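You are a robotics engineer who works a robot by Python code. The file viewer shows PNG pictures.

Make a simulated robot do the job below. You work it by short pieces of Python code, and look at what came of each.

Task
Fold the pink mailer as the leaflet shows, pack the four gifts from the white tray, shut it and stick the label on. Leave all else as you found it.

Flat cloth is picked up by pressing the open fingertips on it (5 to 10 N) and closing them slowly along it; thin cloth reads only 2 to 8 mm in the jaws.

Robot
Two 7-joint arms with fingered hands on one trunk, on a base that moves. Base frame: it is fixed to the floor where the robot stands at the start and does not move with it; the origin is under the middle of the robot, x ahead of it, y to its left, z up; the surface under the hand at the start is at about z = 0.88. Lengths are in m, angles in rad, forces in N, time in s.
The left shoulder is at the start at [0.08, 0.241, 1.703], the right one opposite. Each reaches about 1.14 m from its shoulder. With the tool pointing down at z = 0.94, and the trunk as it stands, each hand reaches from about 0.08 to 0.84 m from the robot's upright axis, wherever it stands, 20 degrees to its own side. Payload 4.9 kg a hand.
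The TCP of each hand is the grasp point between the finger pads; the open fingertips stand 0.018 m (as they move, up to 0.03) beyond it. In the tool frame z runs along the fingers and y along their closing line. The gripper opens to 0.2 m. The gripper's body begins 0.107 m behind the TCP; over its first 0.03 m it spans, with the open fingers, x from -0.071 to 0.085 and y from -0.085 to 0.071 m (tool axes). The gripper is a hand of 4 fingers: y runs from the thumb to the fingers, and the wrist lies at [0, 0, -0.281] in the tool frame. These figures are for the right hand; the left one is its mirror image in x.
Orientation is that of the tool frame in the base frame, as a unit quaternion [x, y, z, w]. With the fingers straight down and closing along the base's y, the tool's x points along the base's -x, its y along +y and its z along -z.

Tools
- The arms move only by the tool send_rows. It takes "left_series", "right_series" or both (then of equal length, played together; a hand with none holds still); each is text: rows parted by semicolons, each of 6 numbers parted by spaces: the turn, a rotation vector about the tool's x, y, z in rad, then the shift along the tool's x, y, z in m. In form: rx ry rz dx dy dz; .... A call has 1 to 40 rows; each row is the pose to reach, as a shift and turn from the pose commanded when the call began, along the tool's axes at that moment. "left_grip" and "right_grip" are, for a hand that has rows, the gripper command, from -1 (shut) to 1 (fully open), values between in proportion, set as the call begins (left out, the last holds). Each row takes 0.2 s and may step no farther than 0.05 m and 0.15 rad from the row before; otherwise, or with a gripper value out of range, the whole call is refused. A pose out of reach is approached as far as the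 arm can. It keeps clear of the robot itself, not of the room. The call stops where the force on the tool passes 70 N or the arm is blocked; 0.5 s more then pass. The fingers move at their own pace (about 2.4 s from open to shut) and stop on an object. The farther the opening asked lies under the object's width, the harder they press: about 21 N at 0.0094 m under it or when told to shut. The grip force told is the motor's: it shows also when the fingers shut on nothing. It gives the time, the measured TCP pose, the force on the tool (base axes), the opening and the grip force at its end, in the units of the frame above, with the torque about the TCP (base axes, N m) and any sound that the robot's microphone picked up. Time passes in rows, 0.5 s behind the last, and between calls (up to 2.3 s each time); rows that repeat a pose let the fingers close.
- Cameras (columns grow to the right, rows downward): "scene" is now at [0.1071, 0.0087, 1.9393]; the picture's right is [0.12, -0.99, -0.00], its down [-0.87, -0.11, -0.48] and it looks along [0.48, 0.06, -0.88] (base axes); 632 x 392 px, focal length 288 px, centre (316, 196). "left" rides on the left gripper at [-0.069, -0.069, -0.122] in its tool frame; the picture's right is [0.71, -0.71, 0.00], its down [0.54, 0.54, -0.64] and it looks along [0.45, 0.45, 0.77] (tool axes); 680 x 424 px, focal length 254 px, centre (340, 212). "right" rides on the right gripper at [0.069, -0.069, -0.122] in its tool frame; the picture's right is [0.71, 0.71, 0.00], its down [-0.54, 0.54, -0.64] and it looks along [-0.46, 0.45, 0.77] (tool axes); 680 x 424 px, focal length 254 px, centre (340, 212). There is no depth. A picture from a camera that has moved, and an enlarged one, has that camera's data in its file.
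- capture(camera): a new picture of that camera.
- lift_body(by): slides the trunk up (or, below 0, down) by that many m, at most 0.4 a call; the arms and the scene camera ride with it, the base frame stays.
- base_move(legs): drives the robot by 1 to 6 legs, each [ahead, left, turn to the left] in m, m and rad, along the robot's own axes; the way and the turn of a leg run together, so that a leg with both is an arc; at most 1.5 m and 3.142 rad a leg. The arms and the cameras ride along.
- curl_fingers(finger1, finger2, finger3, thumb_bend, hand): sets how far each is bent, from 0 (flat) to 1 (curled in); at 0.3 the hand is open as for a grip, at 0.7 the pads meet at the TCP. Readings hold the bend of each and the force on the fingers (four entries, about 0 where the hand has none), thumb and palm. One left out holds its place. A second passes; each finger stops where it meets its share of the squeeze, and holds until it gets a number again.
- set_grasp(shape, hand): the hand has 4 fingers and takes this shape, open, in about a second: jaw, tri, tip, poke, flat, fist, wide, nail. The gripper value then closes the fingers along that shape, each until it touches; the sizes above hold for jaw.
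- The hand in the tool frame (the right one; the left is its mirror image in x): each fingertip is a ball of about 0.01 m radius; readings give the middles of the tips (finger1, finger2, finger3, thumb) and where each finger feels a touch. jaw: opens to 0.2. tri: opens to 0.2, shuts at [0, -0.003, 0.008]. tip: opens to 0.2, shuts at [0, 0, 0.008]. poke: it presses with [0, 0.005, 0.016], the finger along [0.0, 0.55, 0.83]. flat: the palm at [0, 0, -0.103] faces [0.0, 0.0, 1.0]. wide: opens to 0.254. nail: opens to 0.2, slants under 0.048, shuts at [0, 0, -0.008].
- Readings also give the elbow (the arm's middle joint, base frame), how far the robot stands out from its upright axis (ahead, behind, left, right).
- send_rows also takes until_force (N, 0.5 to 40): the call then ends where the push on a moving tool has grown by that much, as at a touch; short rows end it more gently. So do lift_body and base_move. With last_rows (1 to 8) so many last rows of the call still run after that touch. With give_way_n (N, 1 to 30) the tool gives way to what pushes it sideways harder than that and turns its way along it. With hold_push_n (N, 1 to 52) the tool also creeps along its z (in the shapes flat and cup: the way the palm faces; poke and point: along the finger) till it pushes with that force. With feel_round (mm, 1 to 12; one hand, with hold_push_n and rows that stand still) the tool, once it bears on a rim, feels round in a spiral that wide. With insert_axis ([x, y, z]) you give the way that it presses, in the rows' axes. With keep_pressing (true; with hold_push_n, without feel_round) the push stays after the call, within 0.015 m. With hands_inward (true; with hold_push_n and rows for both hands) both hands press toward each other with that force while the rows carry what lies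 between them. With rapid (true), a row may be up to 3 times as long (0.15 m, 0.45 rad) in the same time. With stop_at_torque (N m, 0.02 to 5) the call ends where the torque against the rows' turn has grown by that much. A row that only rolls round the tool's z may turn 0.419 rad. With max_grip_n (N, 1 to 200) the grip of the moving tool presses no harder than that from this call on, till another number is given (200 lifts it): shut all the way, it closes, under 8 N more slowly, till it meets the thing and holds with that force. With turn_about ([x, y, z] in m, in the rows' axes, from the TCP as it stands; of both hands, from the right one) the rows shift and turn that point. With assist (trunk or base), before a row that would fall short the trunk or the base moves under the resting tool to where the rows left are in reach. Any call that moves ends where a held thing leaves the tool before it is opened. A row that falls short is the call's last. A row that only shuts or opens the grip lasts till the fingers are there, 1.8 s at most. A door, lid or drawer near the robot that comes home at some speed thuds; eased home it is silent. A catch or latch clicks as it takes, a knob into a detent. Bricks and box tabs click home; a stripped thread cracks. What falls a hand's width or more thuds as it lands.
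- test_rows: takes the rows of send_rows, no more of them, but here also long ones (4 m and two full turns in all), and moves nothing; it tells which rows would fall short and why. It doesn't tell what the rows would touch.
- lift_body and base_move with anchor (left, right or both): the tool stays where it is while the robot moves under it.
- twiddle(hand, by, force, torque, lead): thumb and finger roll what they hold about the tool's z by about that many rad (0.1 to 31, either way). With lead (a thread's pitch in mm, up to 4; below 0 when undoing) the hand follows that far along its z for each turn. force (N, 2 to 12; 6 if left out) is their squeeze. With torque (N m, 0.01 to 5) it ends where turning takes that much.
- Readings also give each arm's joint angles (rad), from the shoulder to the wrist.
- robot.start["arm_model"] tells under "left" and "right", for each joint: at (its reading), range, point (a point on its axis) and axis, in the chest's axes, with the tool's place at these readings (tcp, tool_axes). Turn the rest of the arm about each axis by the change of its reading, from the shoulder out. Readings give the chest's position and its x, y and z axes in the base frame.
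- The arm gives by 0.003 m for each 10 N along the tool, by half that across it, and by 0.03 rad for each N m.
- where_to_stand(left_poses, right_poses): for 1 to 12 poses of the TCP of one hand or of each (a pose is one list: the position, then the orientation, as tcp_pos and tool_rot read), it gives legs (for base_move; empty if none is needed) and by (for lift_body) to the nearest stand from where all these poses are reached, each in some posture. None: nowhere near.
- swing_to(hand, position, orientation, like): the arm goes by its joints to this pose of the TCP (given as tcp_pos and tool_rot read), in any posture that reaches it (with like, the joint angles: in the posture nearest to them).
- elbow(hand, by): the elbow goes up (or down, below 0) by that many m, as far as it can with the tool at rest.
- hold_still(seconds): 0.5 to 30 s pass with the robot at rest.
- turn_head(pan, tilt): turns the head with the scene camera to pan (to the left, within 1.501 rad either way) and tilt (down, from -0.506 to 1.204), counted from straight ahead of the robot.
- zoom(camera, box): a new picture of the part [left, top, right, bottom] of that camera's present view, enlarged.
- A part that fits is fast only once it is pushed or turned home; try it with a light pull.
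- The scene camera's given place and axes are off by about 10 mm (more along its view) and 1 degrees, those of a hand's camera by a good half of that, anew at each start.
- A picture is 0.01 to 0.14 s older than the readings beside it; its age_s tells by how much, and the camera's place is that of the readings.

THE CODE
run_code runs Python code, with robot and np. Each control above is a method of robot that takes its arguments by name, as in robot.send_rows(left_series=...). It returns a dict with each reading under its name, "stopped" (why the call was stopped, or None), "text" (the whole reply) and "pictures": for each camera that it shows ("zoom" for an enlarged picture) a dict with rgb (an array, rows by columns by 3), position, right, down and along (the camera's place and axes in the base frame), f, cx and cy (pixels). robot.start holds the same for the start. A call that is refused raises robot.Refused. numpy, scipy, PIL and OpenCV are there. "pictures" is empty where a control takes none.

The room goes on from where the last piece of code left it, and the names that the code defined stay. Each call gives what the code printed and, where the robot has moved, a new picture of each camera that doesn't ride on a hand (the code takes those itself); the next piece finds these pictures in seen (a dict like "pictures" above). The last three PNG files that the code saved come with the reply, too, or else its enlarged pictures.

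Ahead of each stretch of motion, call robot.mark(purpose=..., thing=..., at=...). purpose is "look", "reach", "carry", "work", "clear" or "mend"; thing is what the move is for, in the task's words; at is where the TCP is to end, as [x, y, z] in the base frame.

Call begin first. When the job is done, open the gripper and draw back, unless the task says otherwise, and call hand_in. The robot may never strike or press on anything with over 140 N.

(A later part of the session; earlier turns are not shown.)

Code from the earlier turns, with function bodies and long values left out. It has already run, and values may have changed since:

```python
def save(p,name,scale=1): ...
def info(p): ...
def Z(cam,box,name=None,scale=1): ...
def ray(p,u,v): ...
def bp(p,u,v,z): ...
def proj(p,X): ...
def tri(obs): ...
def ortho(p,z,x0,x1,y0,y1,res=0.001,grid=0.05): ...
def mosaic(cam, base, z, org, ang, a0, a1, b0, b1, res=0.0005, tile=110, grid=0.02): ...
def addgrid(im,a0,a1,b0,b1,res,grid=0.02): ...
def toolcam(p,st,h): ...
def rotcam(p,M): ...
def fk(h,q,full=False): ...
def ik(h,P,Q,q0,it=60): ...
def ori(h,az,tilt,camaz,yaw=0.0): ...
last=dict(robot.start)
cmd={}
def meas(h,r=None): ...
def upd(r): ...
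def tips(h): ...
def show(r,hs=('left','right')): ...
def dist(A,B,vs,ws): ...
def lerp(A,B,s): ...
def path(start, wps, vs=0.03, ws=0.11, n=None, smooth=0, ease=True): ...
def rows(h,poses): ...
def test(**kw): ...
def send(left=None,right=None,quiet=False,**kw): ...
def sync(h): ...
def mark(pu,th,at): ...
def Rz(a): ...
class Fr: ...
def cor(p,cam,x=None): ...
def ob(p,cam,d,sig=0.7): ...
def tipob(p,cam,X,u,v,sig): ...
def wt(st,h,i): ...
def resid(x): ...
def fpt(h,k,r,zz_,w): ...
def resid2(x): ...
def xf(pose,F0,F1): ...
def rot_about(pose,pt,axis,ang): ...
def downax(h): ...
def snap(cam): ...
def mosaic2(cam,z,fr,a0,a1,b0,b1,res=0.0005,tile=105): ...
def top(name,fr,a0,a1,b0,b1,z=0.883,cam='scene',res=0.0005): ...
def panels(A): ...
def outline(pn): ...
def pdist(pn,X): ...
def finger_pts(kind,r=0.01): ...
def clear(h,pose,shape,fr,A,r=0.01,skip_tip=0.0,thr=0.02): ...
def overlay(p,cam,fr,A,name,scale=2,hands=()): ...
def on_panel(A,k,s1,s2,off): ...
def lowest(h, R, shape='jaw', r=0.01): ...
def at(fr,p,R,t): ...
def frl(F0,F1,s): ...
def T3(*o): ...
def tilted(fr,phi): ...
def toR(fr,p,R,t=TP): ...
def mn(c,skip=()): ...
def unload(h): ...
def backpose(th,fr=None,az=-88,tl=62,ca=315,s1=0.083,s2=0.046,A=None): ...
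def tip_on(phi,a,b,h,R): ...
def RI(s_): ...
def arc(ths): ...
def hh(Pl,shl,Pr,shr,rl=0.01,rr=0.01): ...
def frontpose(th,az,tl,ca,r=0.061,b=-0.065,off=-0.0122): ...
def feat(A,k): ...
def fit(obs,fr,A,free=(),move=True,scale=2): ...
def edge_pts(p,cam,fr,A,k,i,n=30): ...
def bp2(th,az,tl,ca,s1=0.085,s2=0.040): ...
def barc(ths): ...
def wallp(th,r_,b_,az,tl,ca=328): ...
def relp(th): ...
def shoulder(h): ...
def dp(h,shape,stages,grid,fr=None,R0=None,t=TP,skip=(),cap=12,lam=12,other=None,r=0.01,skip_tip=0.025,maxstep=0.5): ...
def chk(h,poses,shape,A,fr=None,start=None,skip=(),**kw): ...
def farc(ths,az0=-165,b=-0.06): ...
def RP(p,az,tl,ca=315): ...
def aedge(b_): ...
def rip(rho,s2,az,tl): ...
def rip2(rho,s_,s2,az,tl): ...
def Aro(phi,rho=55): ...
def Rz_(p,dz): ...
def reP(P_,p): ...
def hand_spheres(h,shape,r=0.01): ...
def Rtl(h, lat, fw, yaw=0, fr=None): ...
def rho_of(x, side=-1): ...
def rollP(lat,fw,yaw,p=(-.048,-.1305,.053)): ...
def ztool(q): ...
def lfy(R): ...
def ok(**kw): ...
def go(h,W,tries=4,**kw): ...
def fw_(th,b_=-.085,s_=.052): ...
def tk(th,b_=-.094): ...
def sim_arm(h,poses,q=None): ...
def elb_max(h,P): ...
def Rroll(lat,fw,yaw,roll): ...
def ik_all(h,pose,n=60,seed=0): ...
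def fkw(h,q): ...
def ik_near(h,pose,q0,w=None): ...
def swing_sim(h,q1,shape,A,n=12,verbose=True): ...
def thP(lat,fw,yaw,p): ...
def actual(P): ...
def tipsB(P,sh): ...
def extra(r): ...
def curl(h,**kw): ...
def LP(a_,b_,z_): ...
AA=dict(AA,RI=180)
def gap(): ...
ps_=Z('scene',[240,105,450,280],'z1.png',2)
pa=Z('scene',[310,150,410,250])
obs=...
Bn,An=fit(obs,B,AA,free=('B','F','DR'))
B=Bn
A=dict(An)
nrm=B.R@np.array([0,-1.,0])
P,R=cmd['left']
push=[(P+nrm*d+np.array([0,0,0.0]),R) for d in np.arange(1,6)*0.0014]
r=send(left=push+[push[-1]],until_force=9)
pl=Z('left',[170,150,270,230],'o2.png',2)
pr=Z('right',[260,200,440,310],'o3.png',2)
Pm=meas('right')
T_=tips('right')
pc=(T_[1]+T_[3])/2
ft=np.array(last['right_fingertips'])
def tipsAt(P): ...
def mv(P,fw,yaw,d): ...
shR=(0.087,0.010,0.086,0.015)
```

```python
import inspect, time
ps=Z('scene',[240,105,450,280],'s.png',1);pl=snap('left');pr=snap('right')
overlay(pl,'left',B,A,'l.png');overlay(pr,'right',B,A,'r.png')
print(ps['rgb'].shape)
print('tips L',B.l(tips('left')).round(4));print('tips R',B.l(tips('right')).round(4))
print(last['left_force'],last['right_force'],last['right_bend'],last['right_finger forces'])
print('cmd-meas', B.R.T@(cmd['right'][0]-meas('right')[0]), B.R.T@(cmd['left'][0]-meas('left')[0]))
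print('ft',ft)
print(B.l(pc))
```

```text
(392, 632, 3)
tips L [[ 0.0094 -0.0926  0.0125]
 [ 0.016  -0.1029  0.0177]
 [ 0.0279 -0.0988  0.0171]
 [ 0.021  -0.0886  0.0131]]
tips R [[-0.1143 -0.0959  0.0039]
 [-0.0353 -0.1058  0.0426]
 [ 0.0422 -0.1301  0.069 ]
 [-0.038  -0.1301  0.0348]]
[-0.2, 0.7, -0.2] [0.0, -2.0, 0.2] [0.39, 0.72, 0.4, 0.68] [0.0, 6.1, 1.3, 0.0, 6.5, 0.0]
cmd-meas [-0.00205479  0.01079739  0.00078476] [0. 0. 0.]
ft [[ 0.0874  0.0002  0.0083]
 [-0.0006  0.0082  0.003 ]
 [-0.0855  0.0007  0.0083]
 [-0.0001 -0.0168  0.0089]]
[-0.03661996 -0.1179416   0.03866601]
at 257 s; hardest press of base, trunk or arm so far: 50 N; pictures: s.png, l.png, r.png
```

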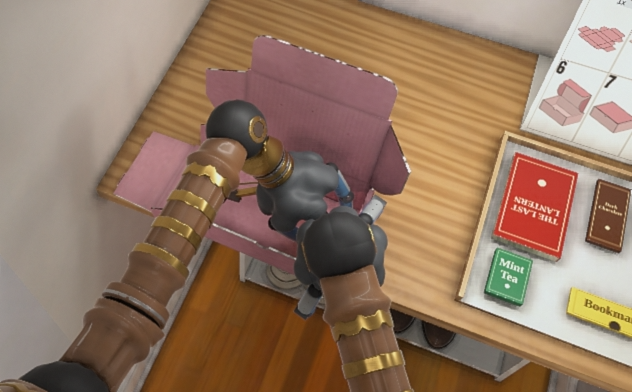

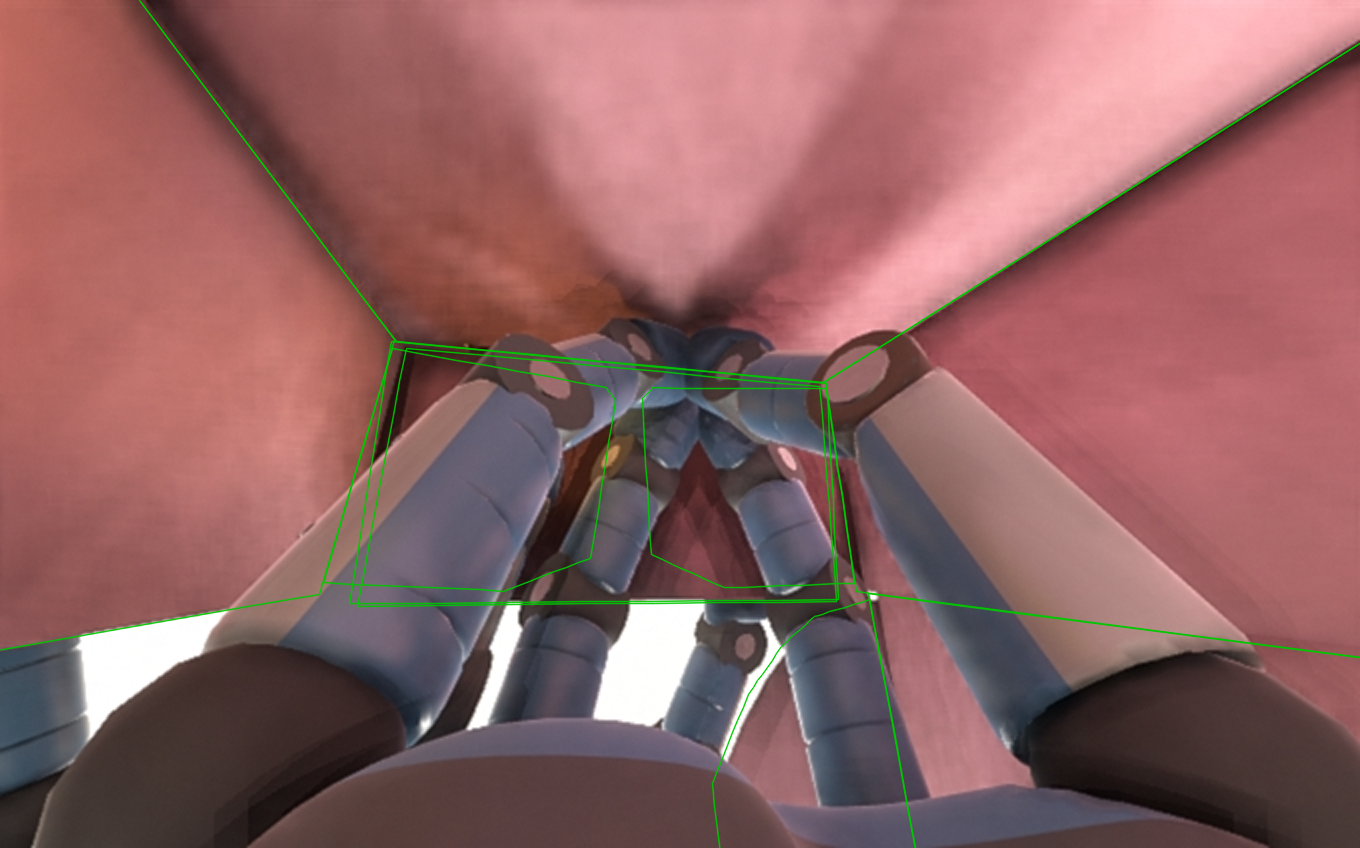

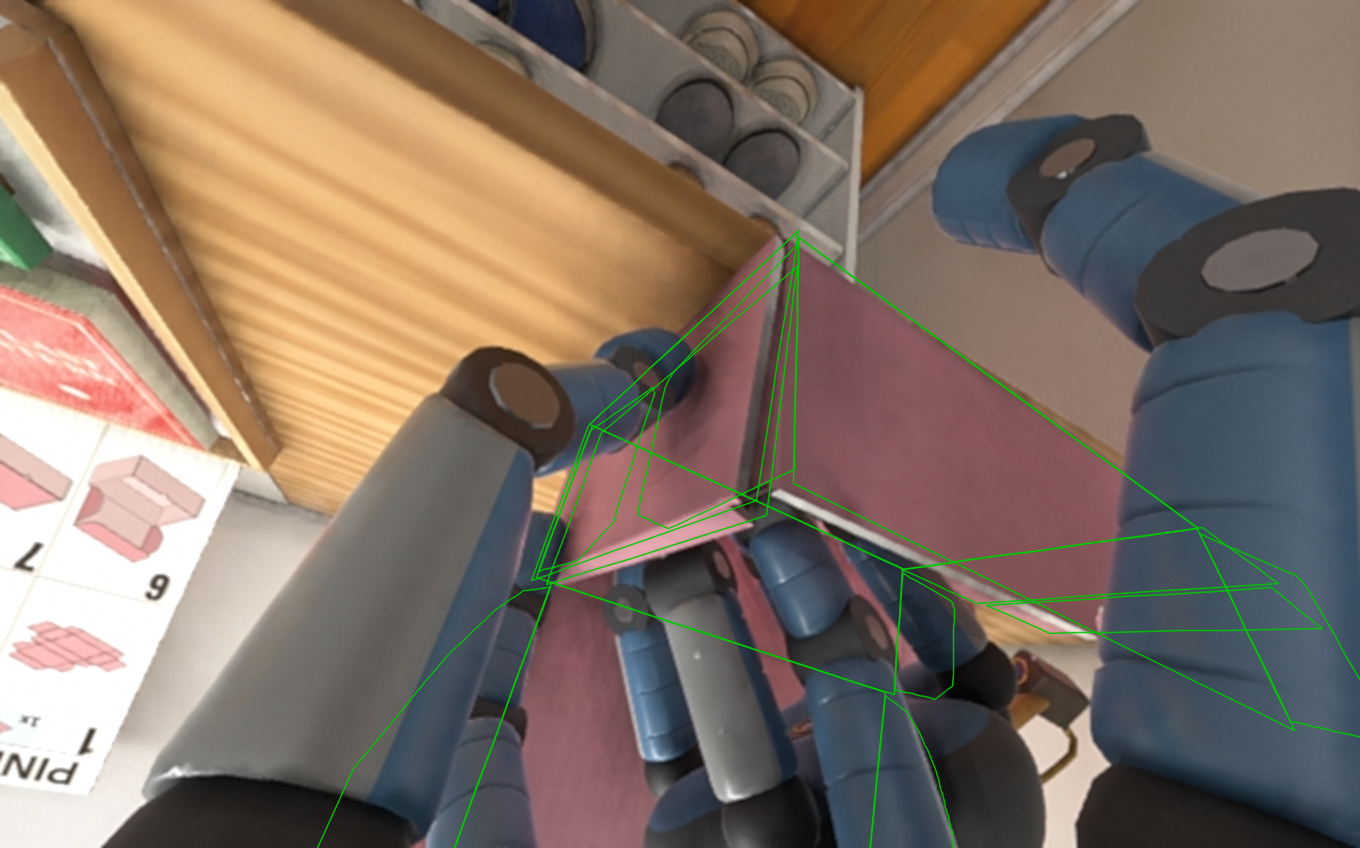

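```python
sync('right');Pm=meas('right')
print(B.l(pc), (B.l(tips('right'))[[1,3]].mean(0)))
Pl=(cmd['left'][0]+B.R@np.array([0,.032,.002]),cmd['left'][1])
W=[mv(Pm,12,-2,(0,0,.012)),mv(Pm,13,0,(.003,0,.017)),mv(Pm,13,11,(.003,0,.017)),mv(Pm,13,11,(.003,0,.004))]
shR=(0.087,0.010,0.086,0.016)
for P in [Pm]+W:
    print(tipsAt(P).round(3).tolist(),'hh',hh(Pl,'jaw',P,shR),'elb',elb_max('right',P),clear('right',P,shR,B,A))
print(clear('left',Pl,'jaw',B,A))
print(ok(right=path(cmd['right'],W)))
print(ok(left=[Pl]))
```

```text
[-0.03661996 -0.1179416   0.03866601] [-0.03661996 -0.1179416   0.03866601]
[[-0.114, -0.096, 0.004], [-0.035, -0.106, 0.043], [0.042, -0.13, 0.069], [-0.038, -0.13, 0.035]] hh 3 elb 0.829 {'FR': 0, 'BR': 1, 'DR': 11, 'RO': -3, 'RI': -3}
[[-0.105, -0.093, 0.0], [-0.036, -0.106, 0.055], [0.034, -0.133, 0.097], [-0.038, -0.13, 0.047]] hh 9 elb 0.823 {'base': 15, 'F': 15, 'FR': 0, 'BR': 14, 'DR': 13, 'RO': -3, 'RI': -3}
[[-0.101, -0.096, 0.004], [-0.033, -0.106, 0.06], [0.036, -0.13, 0.103], [-0.034, -0.13, 0.052]] hh 8 elb 0.828 {'base': 13, 'F': 11, 'FR': 0, 'BR': 18, 'DR': 10, 'RO': -3, 'RI': -3}
[[-0.104, -0.109, 0.004], [-0.036, -0.106, 0.06], [0.037, -0.117, 0.103], [-0.032, -0.13, 0.052]] hh 15 elb 0.858 {'base': 16, 'F': 14, 'FR': 0, 'BR': 15, 'DR': 16, 'RO': -3, 'RI': -2}
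[[-0.104, -0.109, -0.009], [-0.036, -0.106, 0.047], [0.037, -0.117, 0.09], [-0.032, -0.13, 0.039]] hh 17 elb 0.856 {'base': 16, 'F': 11, 'FR': 0, 'BR': 2, 'DR': 17, 'RO': -3, 'RI': -2}
{'base': 1, 'B': 19, 'lid': 19, 'desk': 2}
every row is in reach
every row is in reach
at 257 s; hardest press of base, trunk or arm so far: 50 N; pictures: scene
```

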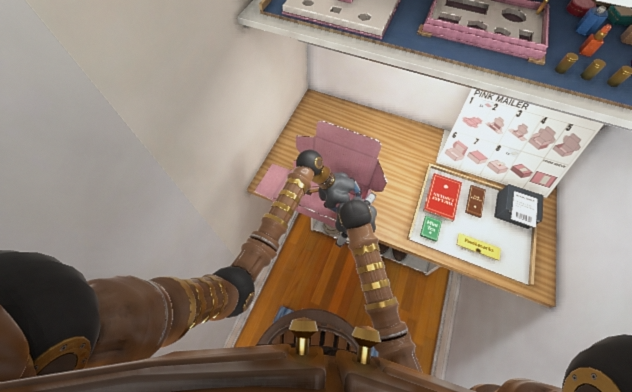

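```python
mark('work','pink mailer: hold the base down',Pl[0])
r=send(left=path(cmd['left'],[Pl],vs=0.02))
r=send(left=[cmd['left']]*4,hold_push_n=10,insert_axis=downax('left'),keep_pressing=True)
print(B.l(tips('left')).round(4))
mark('work','pink mailer: press the right inner wall down',W[2][0])
r=go('right',W[:3],vs=0.01,ws=0.06)
print(B.l(tips('right')).round(4))
overlay(snap('left'),'left',B,A,'l.png');overlay(snap('right'),'right',B,A,'r.png')
```

```text
t 258.0 stopped: None
  | left joints allow a turn about the tool's z of: [0.698, -5.236]
  | hardest press of base, trunk or arm so far: 50 N
  | stops so far: 2
  left tcp [0.5602, -0.0444, 0.9058] F [0.1, -0.9, -0.1] M [-0.01, 0.02, -0.01] w 0.0 ff [0.0, 0.1, 0.0, 0.1, 0.0, 0.1] q [-0.237, 0.185, -0.01, 1.4, 0.618, -1.487, -2.222] elb [0.17, 0.2179, 1.1737] dcmd [0.8 1.1 0.1]
t 259.1 stopped: None
  | left joints allow a turn about the tool's z of: [0.698, -5.236]
  | hardest press of base, trunk or arm so far: 50 N
  | stops so far: 2
  left tcp [0.5611, -0.0449, 0.9045] F [-1.6, 1.2, 8.8] M [-0.07, 0.0, 0.05] w 0.0 ff [0.0, 0.1, 0.0, 0.0, 0.1, 0.0] q [-0.237, 0.187, -0.01, 1.386, 0.62, -1.48, -2.229] elb [0.1721, 0.2166, 1.1712] dcmd [0. 0. 0.]
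[[ 0.0102 -0.0608  0.0124]
 [ 0.0169 -0.0705  0.0201]
 [ 0.0292 -0.0674  0.0191]
 [ 0.0223 -0.0564  0.014 ]]
t 261.2 stopped: None
  | right joints allow a turn about the tool's z of: [0.349, -2.443]
  | hardest press of base, trunk or arm so far: 50 N
  | stops so far: 2
  right tcp [0.4907, -0.0824, 0.9435] F [-0.9, -2.0, -6.6] M [-0.08, 0.02, -0.02] w 0.0734 ff [0.0, 8.3, 0.0, 0.1, 10.0, 0.0] q [0.056, -0.347, -0.433, 1.993, -0.428, -1.112, -0.859] elb [-0.0613, -0.2127, 1.17] dcmd [0.7 0.2 0.2]
[[-0.1039 -0.1095  0.0045]
 [-0.0347 -0.1032  0.0584]
 [ 0.0375 -0.116   0.1019]
 [-0.0316 -0.1271  0.0511]]
at 261 s; hardest press of base, trunk or arm so far: 50 N; pictures: scene, l.png, r.png
```

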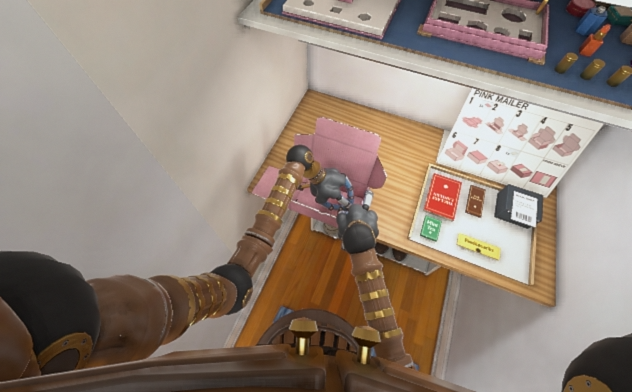

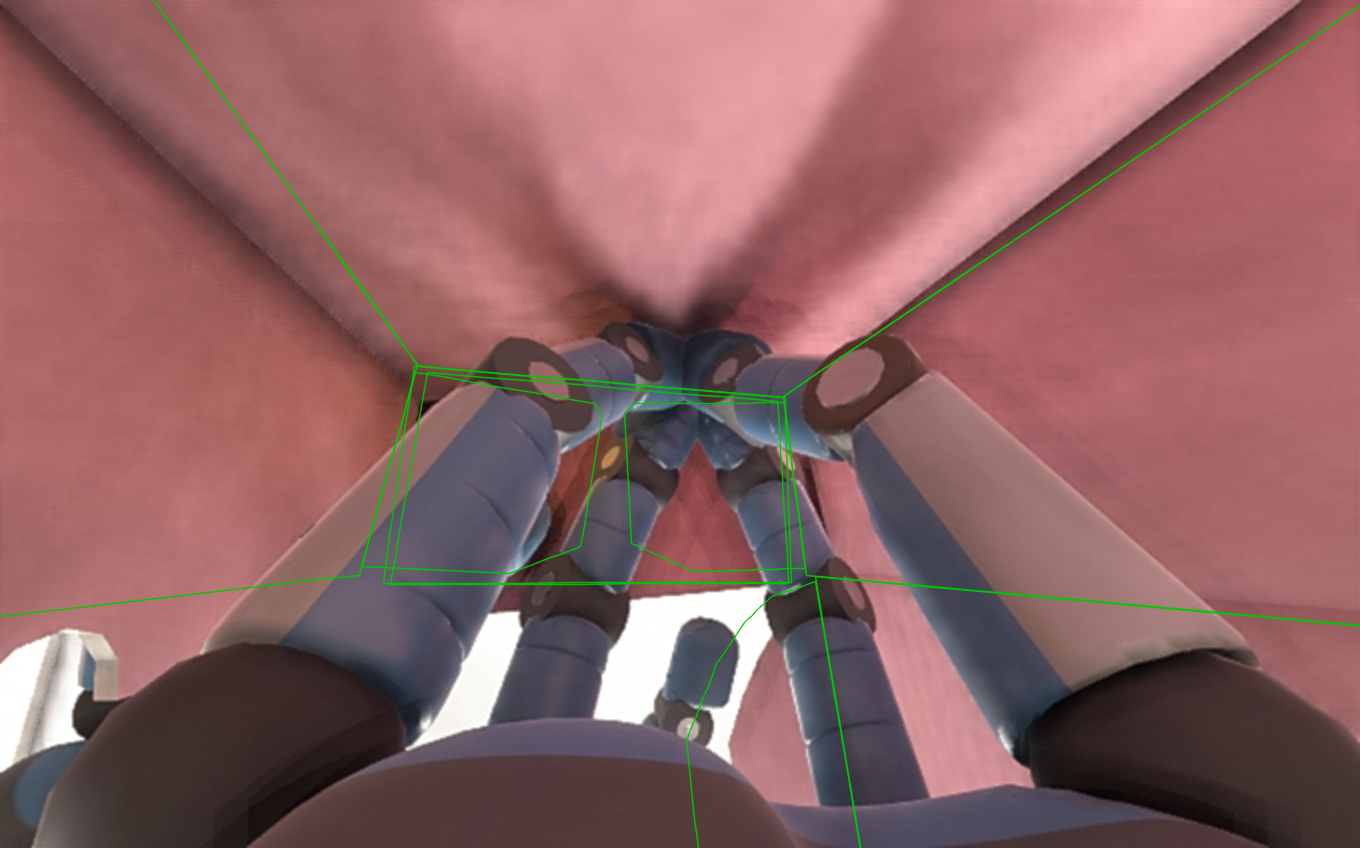

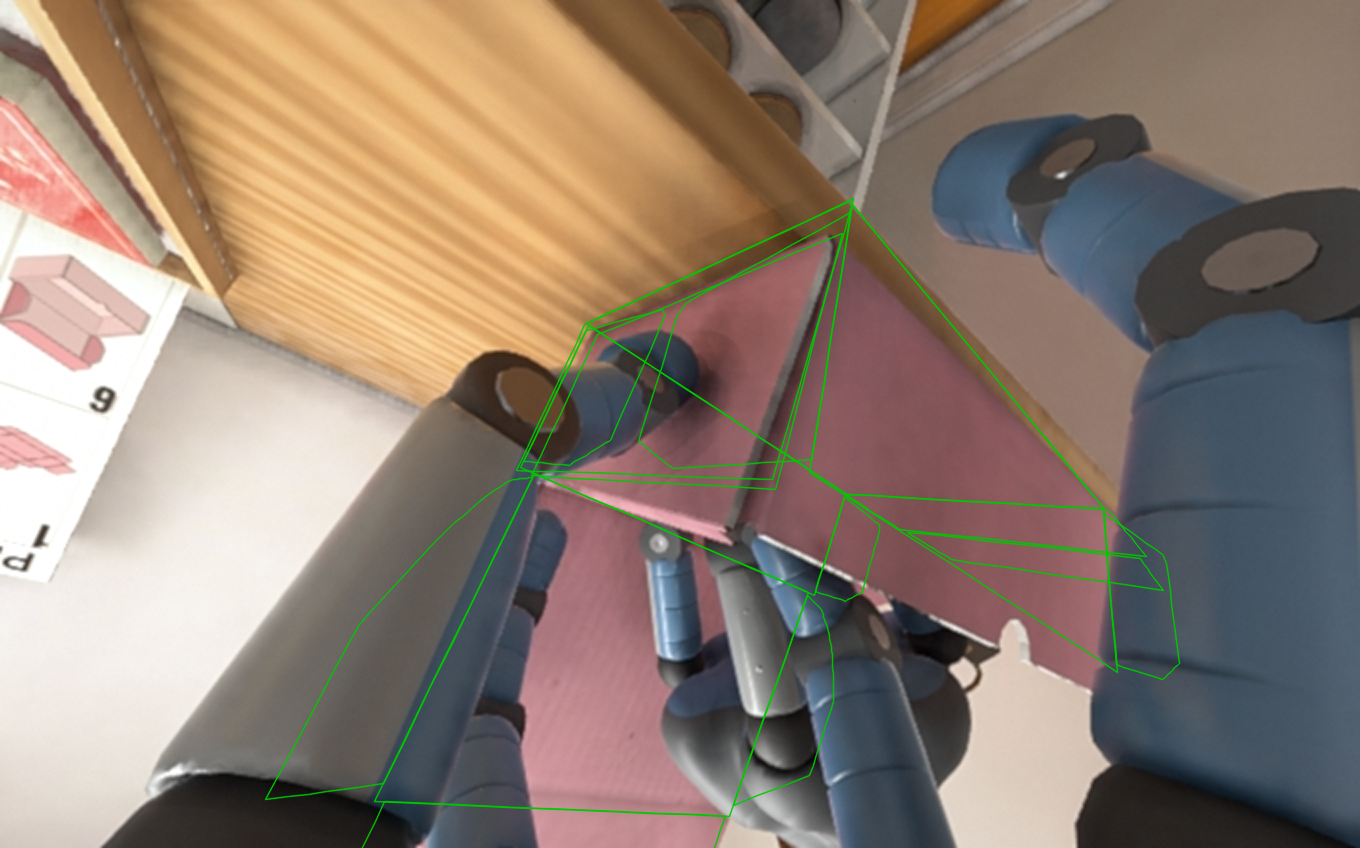

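```python
P0=cmd['right']
mark('work','pink mailer: press the right inner wall down',P0[0]+[0,0,-.014])
r=send(right=[(P0[0]+np.array([0,0,-d]),P0[1]) for d in (.003,.006,.009,.012,.014)],until_force=30)
print(extra(r));print(B.l(tips('right')).round(4),last['left_force'])
overlay(snap('left'),'left',B,A,'l.png');overlay(snap('right'),'right',B,A,'r.png')
```

```text
t 262.6 stopped: None
  | right joints allow a turn about the tool's z of: [0.349, -2.443]
  | hardest press of base, trunk or arm so far: 50 N
  | stops so far: 2
  right tcp [0.4898, -0.0809, 0.9329] F [-0.6, -0.9, 5.3] M [-0.12, -0.03, 0.0] w 0.0733 ff [0.0, 11.9, 0.0, 0.0, 12.0, 0.0] q [0.054, -0.349, -0.429, 1.963, -0.436, -1.08, -0.843] elb [-0.062, -0.2102, 1.1721] dcmd [-0.2  1.7  3.6]
[]
[[-0.1049 -0.1082 -0.0065]
 [-0.0367 -0.1028  0.0477]
 [ 0.036  -0.115   0.0918]
 [-0.0322 -0.1252  0.0414]] [0.3, 1.0, 10.7]
at 263 s; hardest press of base, trunk or arm so far: 50 N; pictures: scene, l.png, r.png
```

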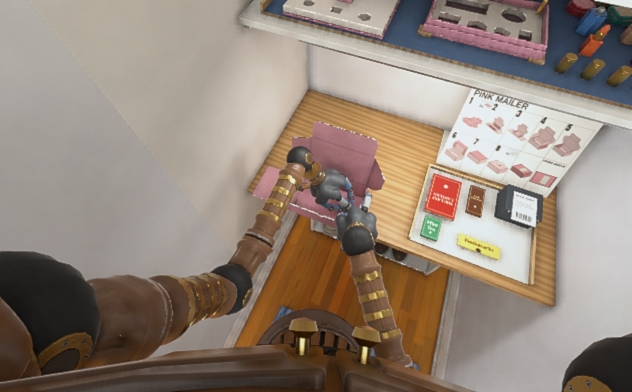

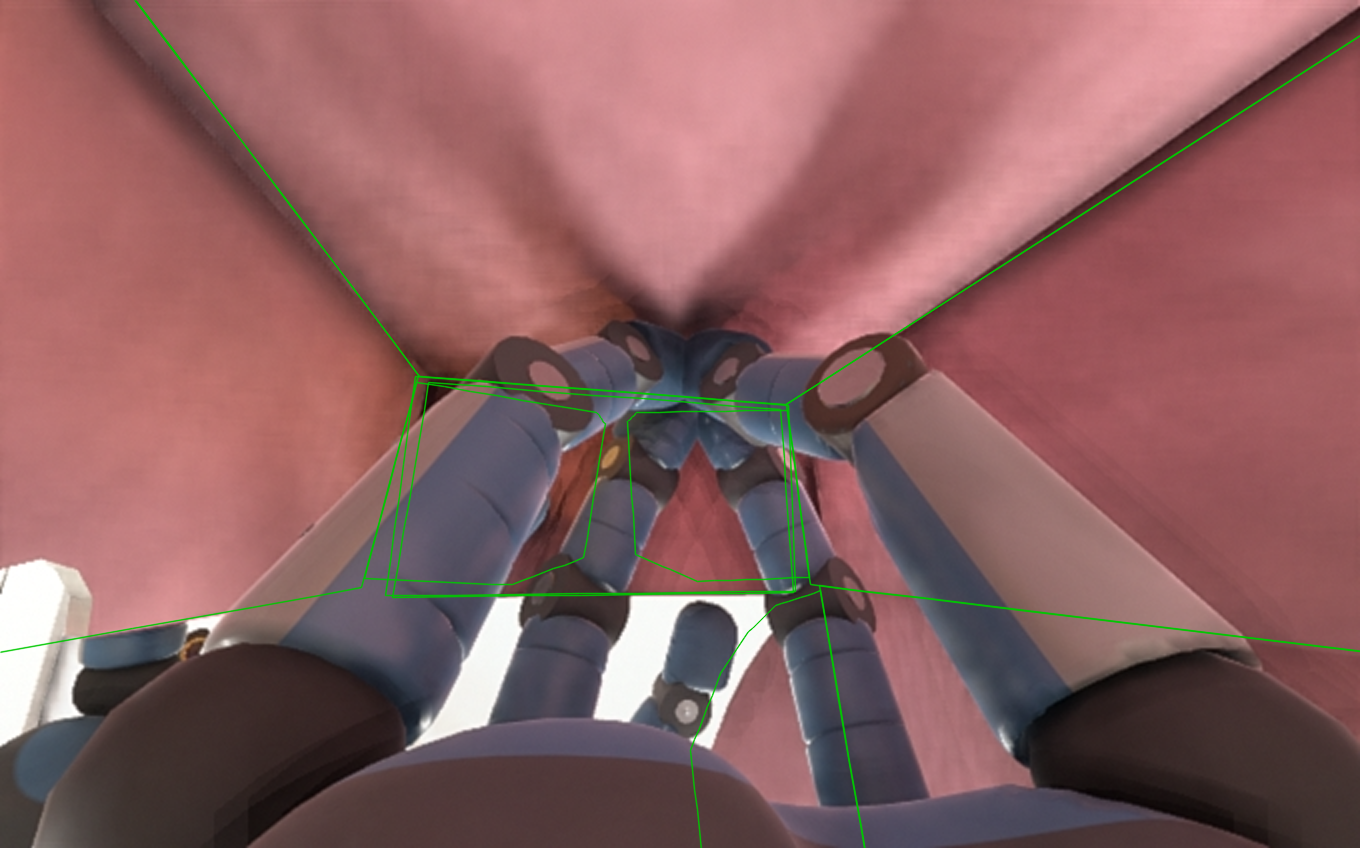

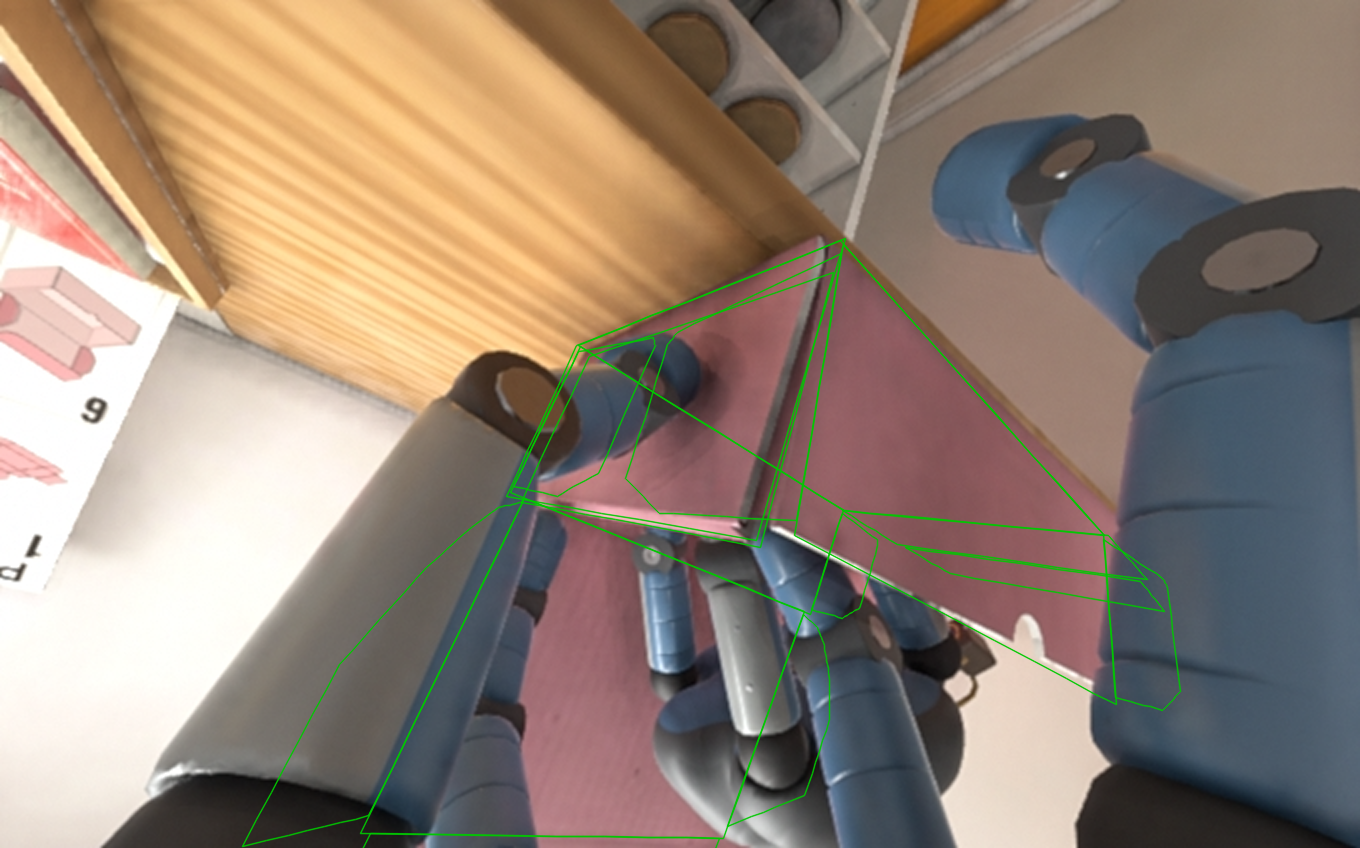

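```python
print(r['text']);print([k for k in r.keys()])
Z('right',[250,100,450,300],'a.png',2);Z('left',[190,160,430,330],'b.png',2)
```

```text
time: 262.6
left_tcp_pos: [0.5609, -0.0425, 0.9031]
left_tool_rot: [0.863, -0.401, 0.107, 0.287]
left_force: [0.3, 1.0, 10.7]
left_still pressing with: 10
left_moment: [-0.03, -0.04, 0.0]
left_grip_width: 0.0
left_grip_force: 20.9
left_shape: jaw
left_bend: [0.7, 0.69, 0.68, 0.7]
left_finger forces: [0.0, 0.1, 0.1, 0.0, 0.0, 0.1]
left_fingertips: [[-0.0093, 0.0037, 0.0082], [0.0039, 0.0102, 0.0095], [0.0123, 0.0007, 0.0102], [0.0002, -0.0055, 0.0072]]
left_joint angles: [-0.236, 0.188, -0.012, 1.384, 0.62, -1.477, -2.232]
left_elbow: [0.1706, 0.216, 1.1736]
right_tcp_pos: [0.4898, -0.0809, 0.9329]
right_tool_rot: [0.15, 0.939, 0.018, 0.309]
right_force: [-0.6, -0.9, 5.3]
right_moment: [-0.12, -0.03, 0.0]
right_grip_width: 0.0733
right_grip_force: 11.8
right_shape: fingers
right_bend: [0.39, 0.71, 0.4, 0.69]
right_finger forces: [0.0, 11.9, 0.0, 0.0, 12.0, 0.0]
right_fingertips: [[0.0874, 0.0002, 0.0083], [0.0007, 0.0095, 0.0043], [-0.0845, -0.0001, 0.0089], [-0.0002, -0.0137, 0.0091]]
right_touch: [-, [-0.0013, 0.0034, 0.0038], -, [0.0007, -0.0072, 0.0101]]
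right_joint angles: [0.054, -0.349, -0.429, 1.963, -0.436, -1.08, -0.843]
right_elbow: [-0.062, -0.2102, 1.1721]
right joints allow a turn about the tool's z of: [0.349, -2.443]
trunk travel left (down, up): [-0.622, 0.218]
robot x, y, heading: [-0.0286, 0.0074, 0.004]
stands out: [0.667, 0.3, 0.336, 0.323]
chest position: [-0.0252, 0.0059, 1.6045]
chest axes: [[1.0, 0.0045, -0.0014], [-0.0045, 1.0, -0.0002], [0.0014, 0.0002, 1.0]]
head pan, tilt: [0.122, 1.065]
hardest press of base, trunk or arm so far: 50 N
stops so far: 2
['stopped', 'text', 'time', 'left_tcp_pos', 'left_tool_rot', 'left_force', 'left_still pressing with', 'left_moment', 'left_grip_width', 'left_grip_force', 'left_shape', 'left_bend', 'left_finger forces', 'left_fingertips', 'left_joint angles', 'left_elbow', 'right_tcp_pos', 'right_tool_rot', 'right_force', 'right_moment', 'right_grip_width', 'right_grip_force', 'right_shape', 'right_bend', 'right_finger forces', 'right_fingertips', 'right_touch', 'right_joint angles', 'right_elbow', "right joints allow a turn about the tool's z of", 'trunk travel left (down, up)', 'robot x, y, heading', 'stands out', 'chest position', 'chest axes', 'head pan, tilt', 'hardest press of base, trunk or arm so far', 'stops so far', 'pictures']
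at 263 s; hardest press of base, trunk or arm so far: 50 N; pictures: a.png, b.png
```

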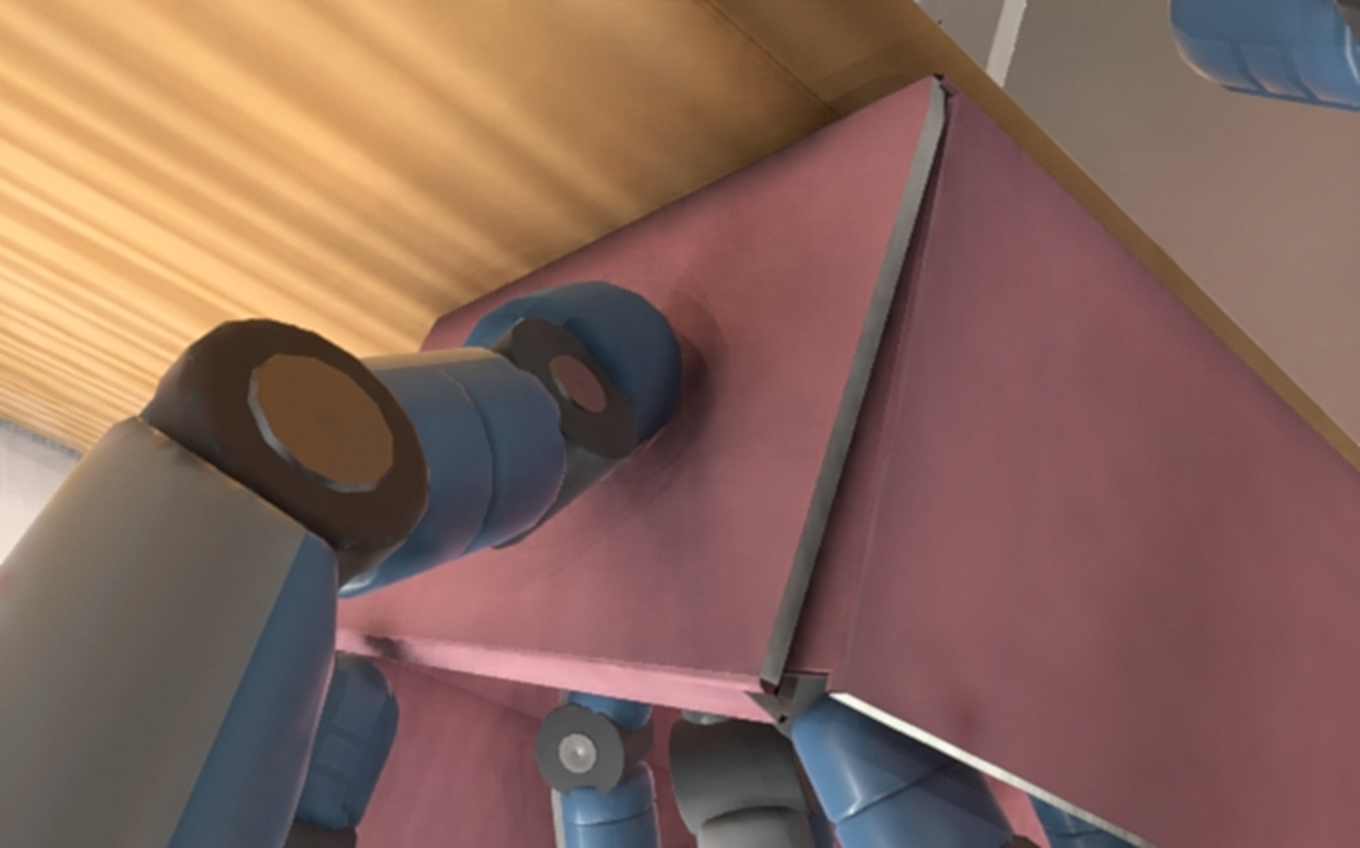

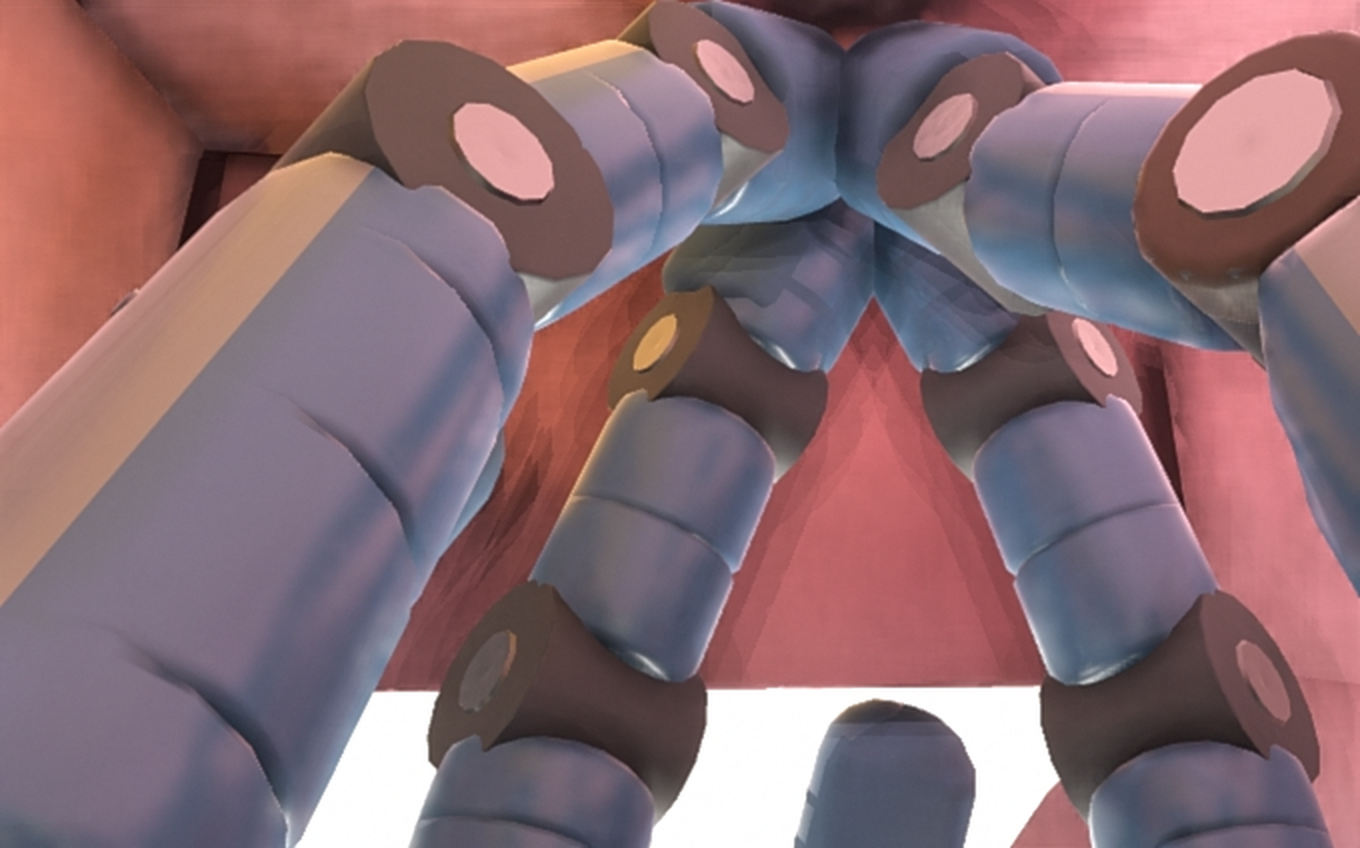

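```python
P0=cmd['right']
r=send(right=[(P0[0]+np.array([0,0,-d]),P0[1]) for d in (.002,.004,.006,.008,.010)],until_force=15)
print(extra(r));print(B.l(tips('right')).round(4),last['left_force'],last['right_touch'])
Z('right',[250,100,450,300],'a.png',2);Z('left',[190,160,430,330],'b.png',2)
```

```text
t 264.1 stopped: None
  | right joints allow a turn about the tool's z of: [0.349, -2.443]
  | hardest press of base, trunk or arm so far: 50 N
  | stops so far: 2
  right tcp [0.4905, -0.0781, 0.9266] F [-2.6, 4.3, 10.9] M [-0.07, -0.08, -0.01] w 0.0738 ff [0.0, 11.7, 1.1, 0.0, 8.4, 0.0] q [0.052, -0.347, -0.431, 1.944, -0.445, -1.059, -0.831] elb [-0.065, -0.2107, 1.1679] dcmd [0.5 4.5 7.3]
[]
[[-0.1049 -0.1053 -0.0131]
 [-0.0343 -0.1028  0.0444]
 [ 0.0358 -0.113   0.0882]
 [-0.0331 -0.1256  0.0351]] [1.0, -1.0, 9.7] [None, [-0.0037, 0.0005, 0.0022], [-0.0808, 0.0001, 0.014], [0.0012, -0.0098, 0.01]]
at 264 s; hardest press of base, trunk or arm so far: 50 N; pictures: scene, a.png, b.png
```

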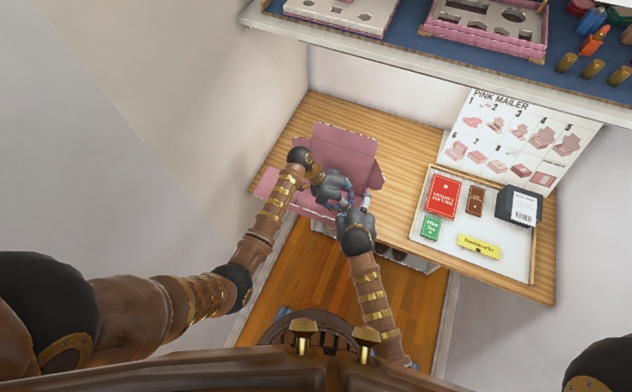

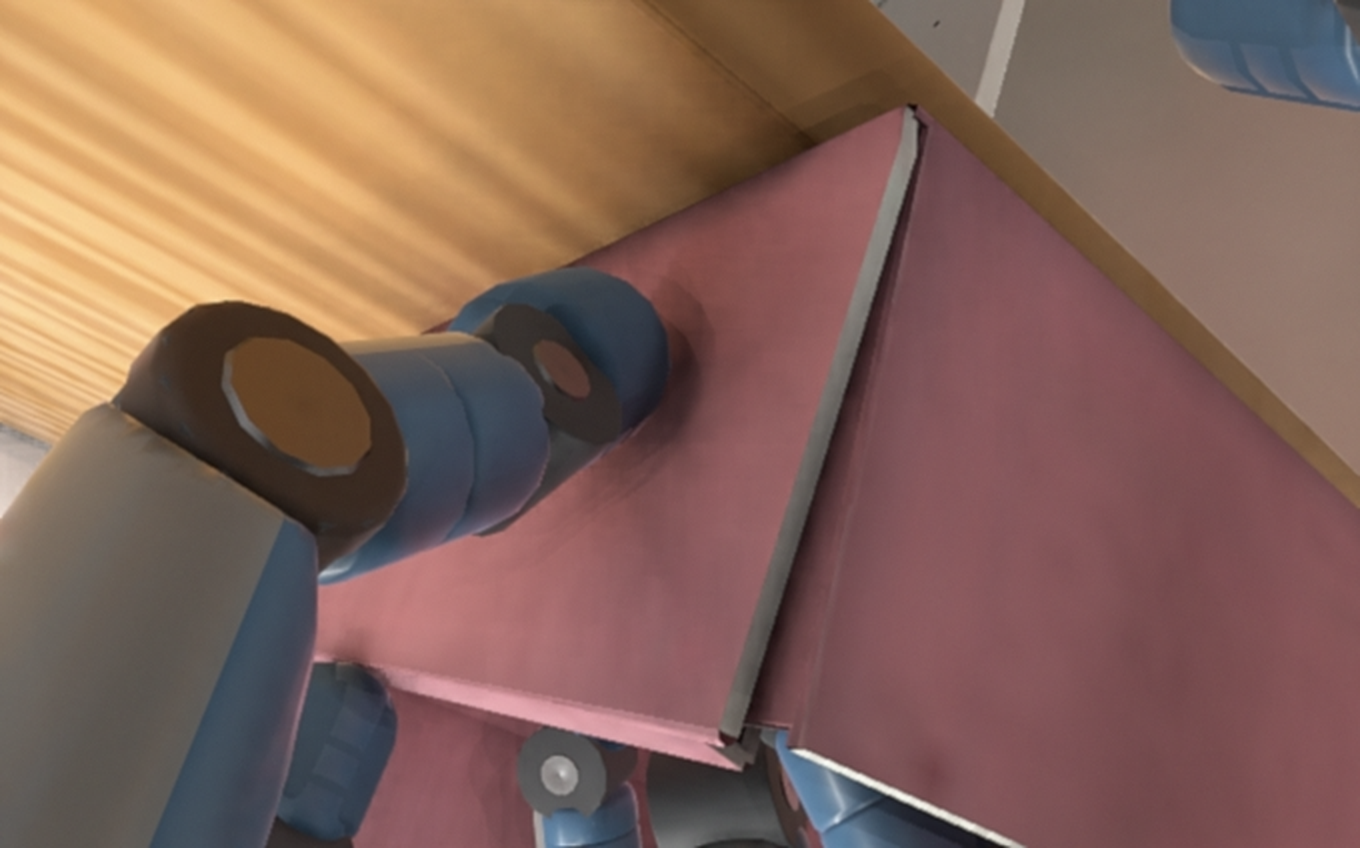

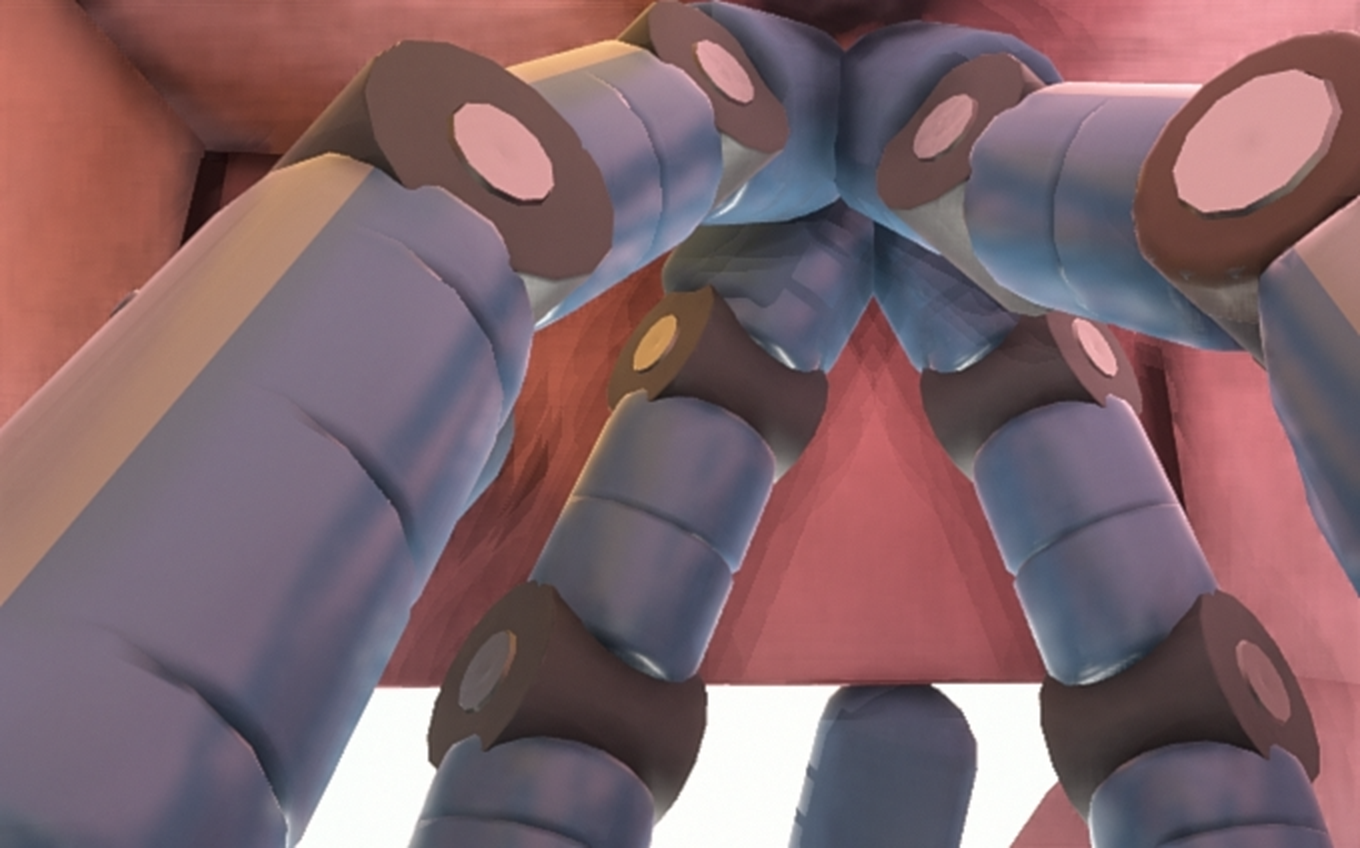

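```python
P0=cmd['right']
r=send(right=[(P0[0]+B.R@np.array([0,-.35*d,-d]),P0[1]) for d in (.002,.004,.006,.008,.010,.012)],until_force=14)
print(extra(r));print(B.l(tips('right')).round(4),last['left_force'],last['right_touch'])
Z('right',[250,100,450,300],'a.png',2);Z('left',[190,160,430,330],'b.png',2)
```

```text
t 265.7 stopped: None
  | right joints allow a turn about the tool's z of: [0.349, -2.443]
  | heard: click, click
  | hardest press of base, trunk or arm so far: 50 N
  | stops so far: 2
  right tcp [0.4895, -0.0811, 0.9179] F [-2.9, 6.4, 20.0] M [-0.33, -0.85, 0.06] w 0.0736 ff [0.1, 14.0, 8.6, 0.0, 8.8, 0.0] q [0.051, -0.36, -0.419, 1.925, -0.461, -1.007, -0.826] elb [-0.0704, -0.2134, 1.1728] dcmd [ 0.8  5.5 10.6]
['heard: click, click']
[[-0.1033 -0.1089 -0.0236]
 [-0.0335 -0.1036  0.0355]
 [ 0.0377 -0.1159  0.0836]
 [-0.0325 -0.1263  0.0264]] [0.6, -0.1, 9.4] [None, [-0.0054, 0.0034, 0.0022], [-0.0888, 0.0031, 0.0138], [0.0003, -0.0074, 0.0107]]
at 266 s; hardest press of base, trunk or arm so far: 50 N; pictures: scene, a.png, b.png
```

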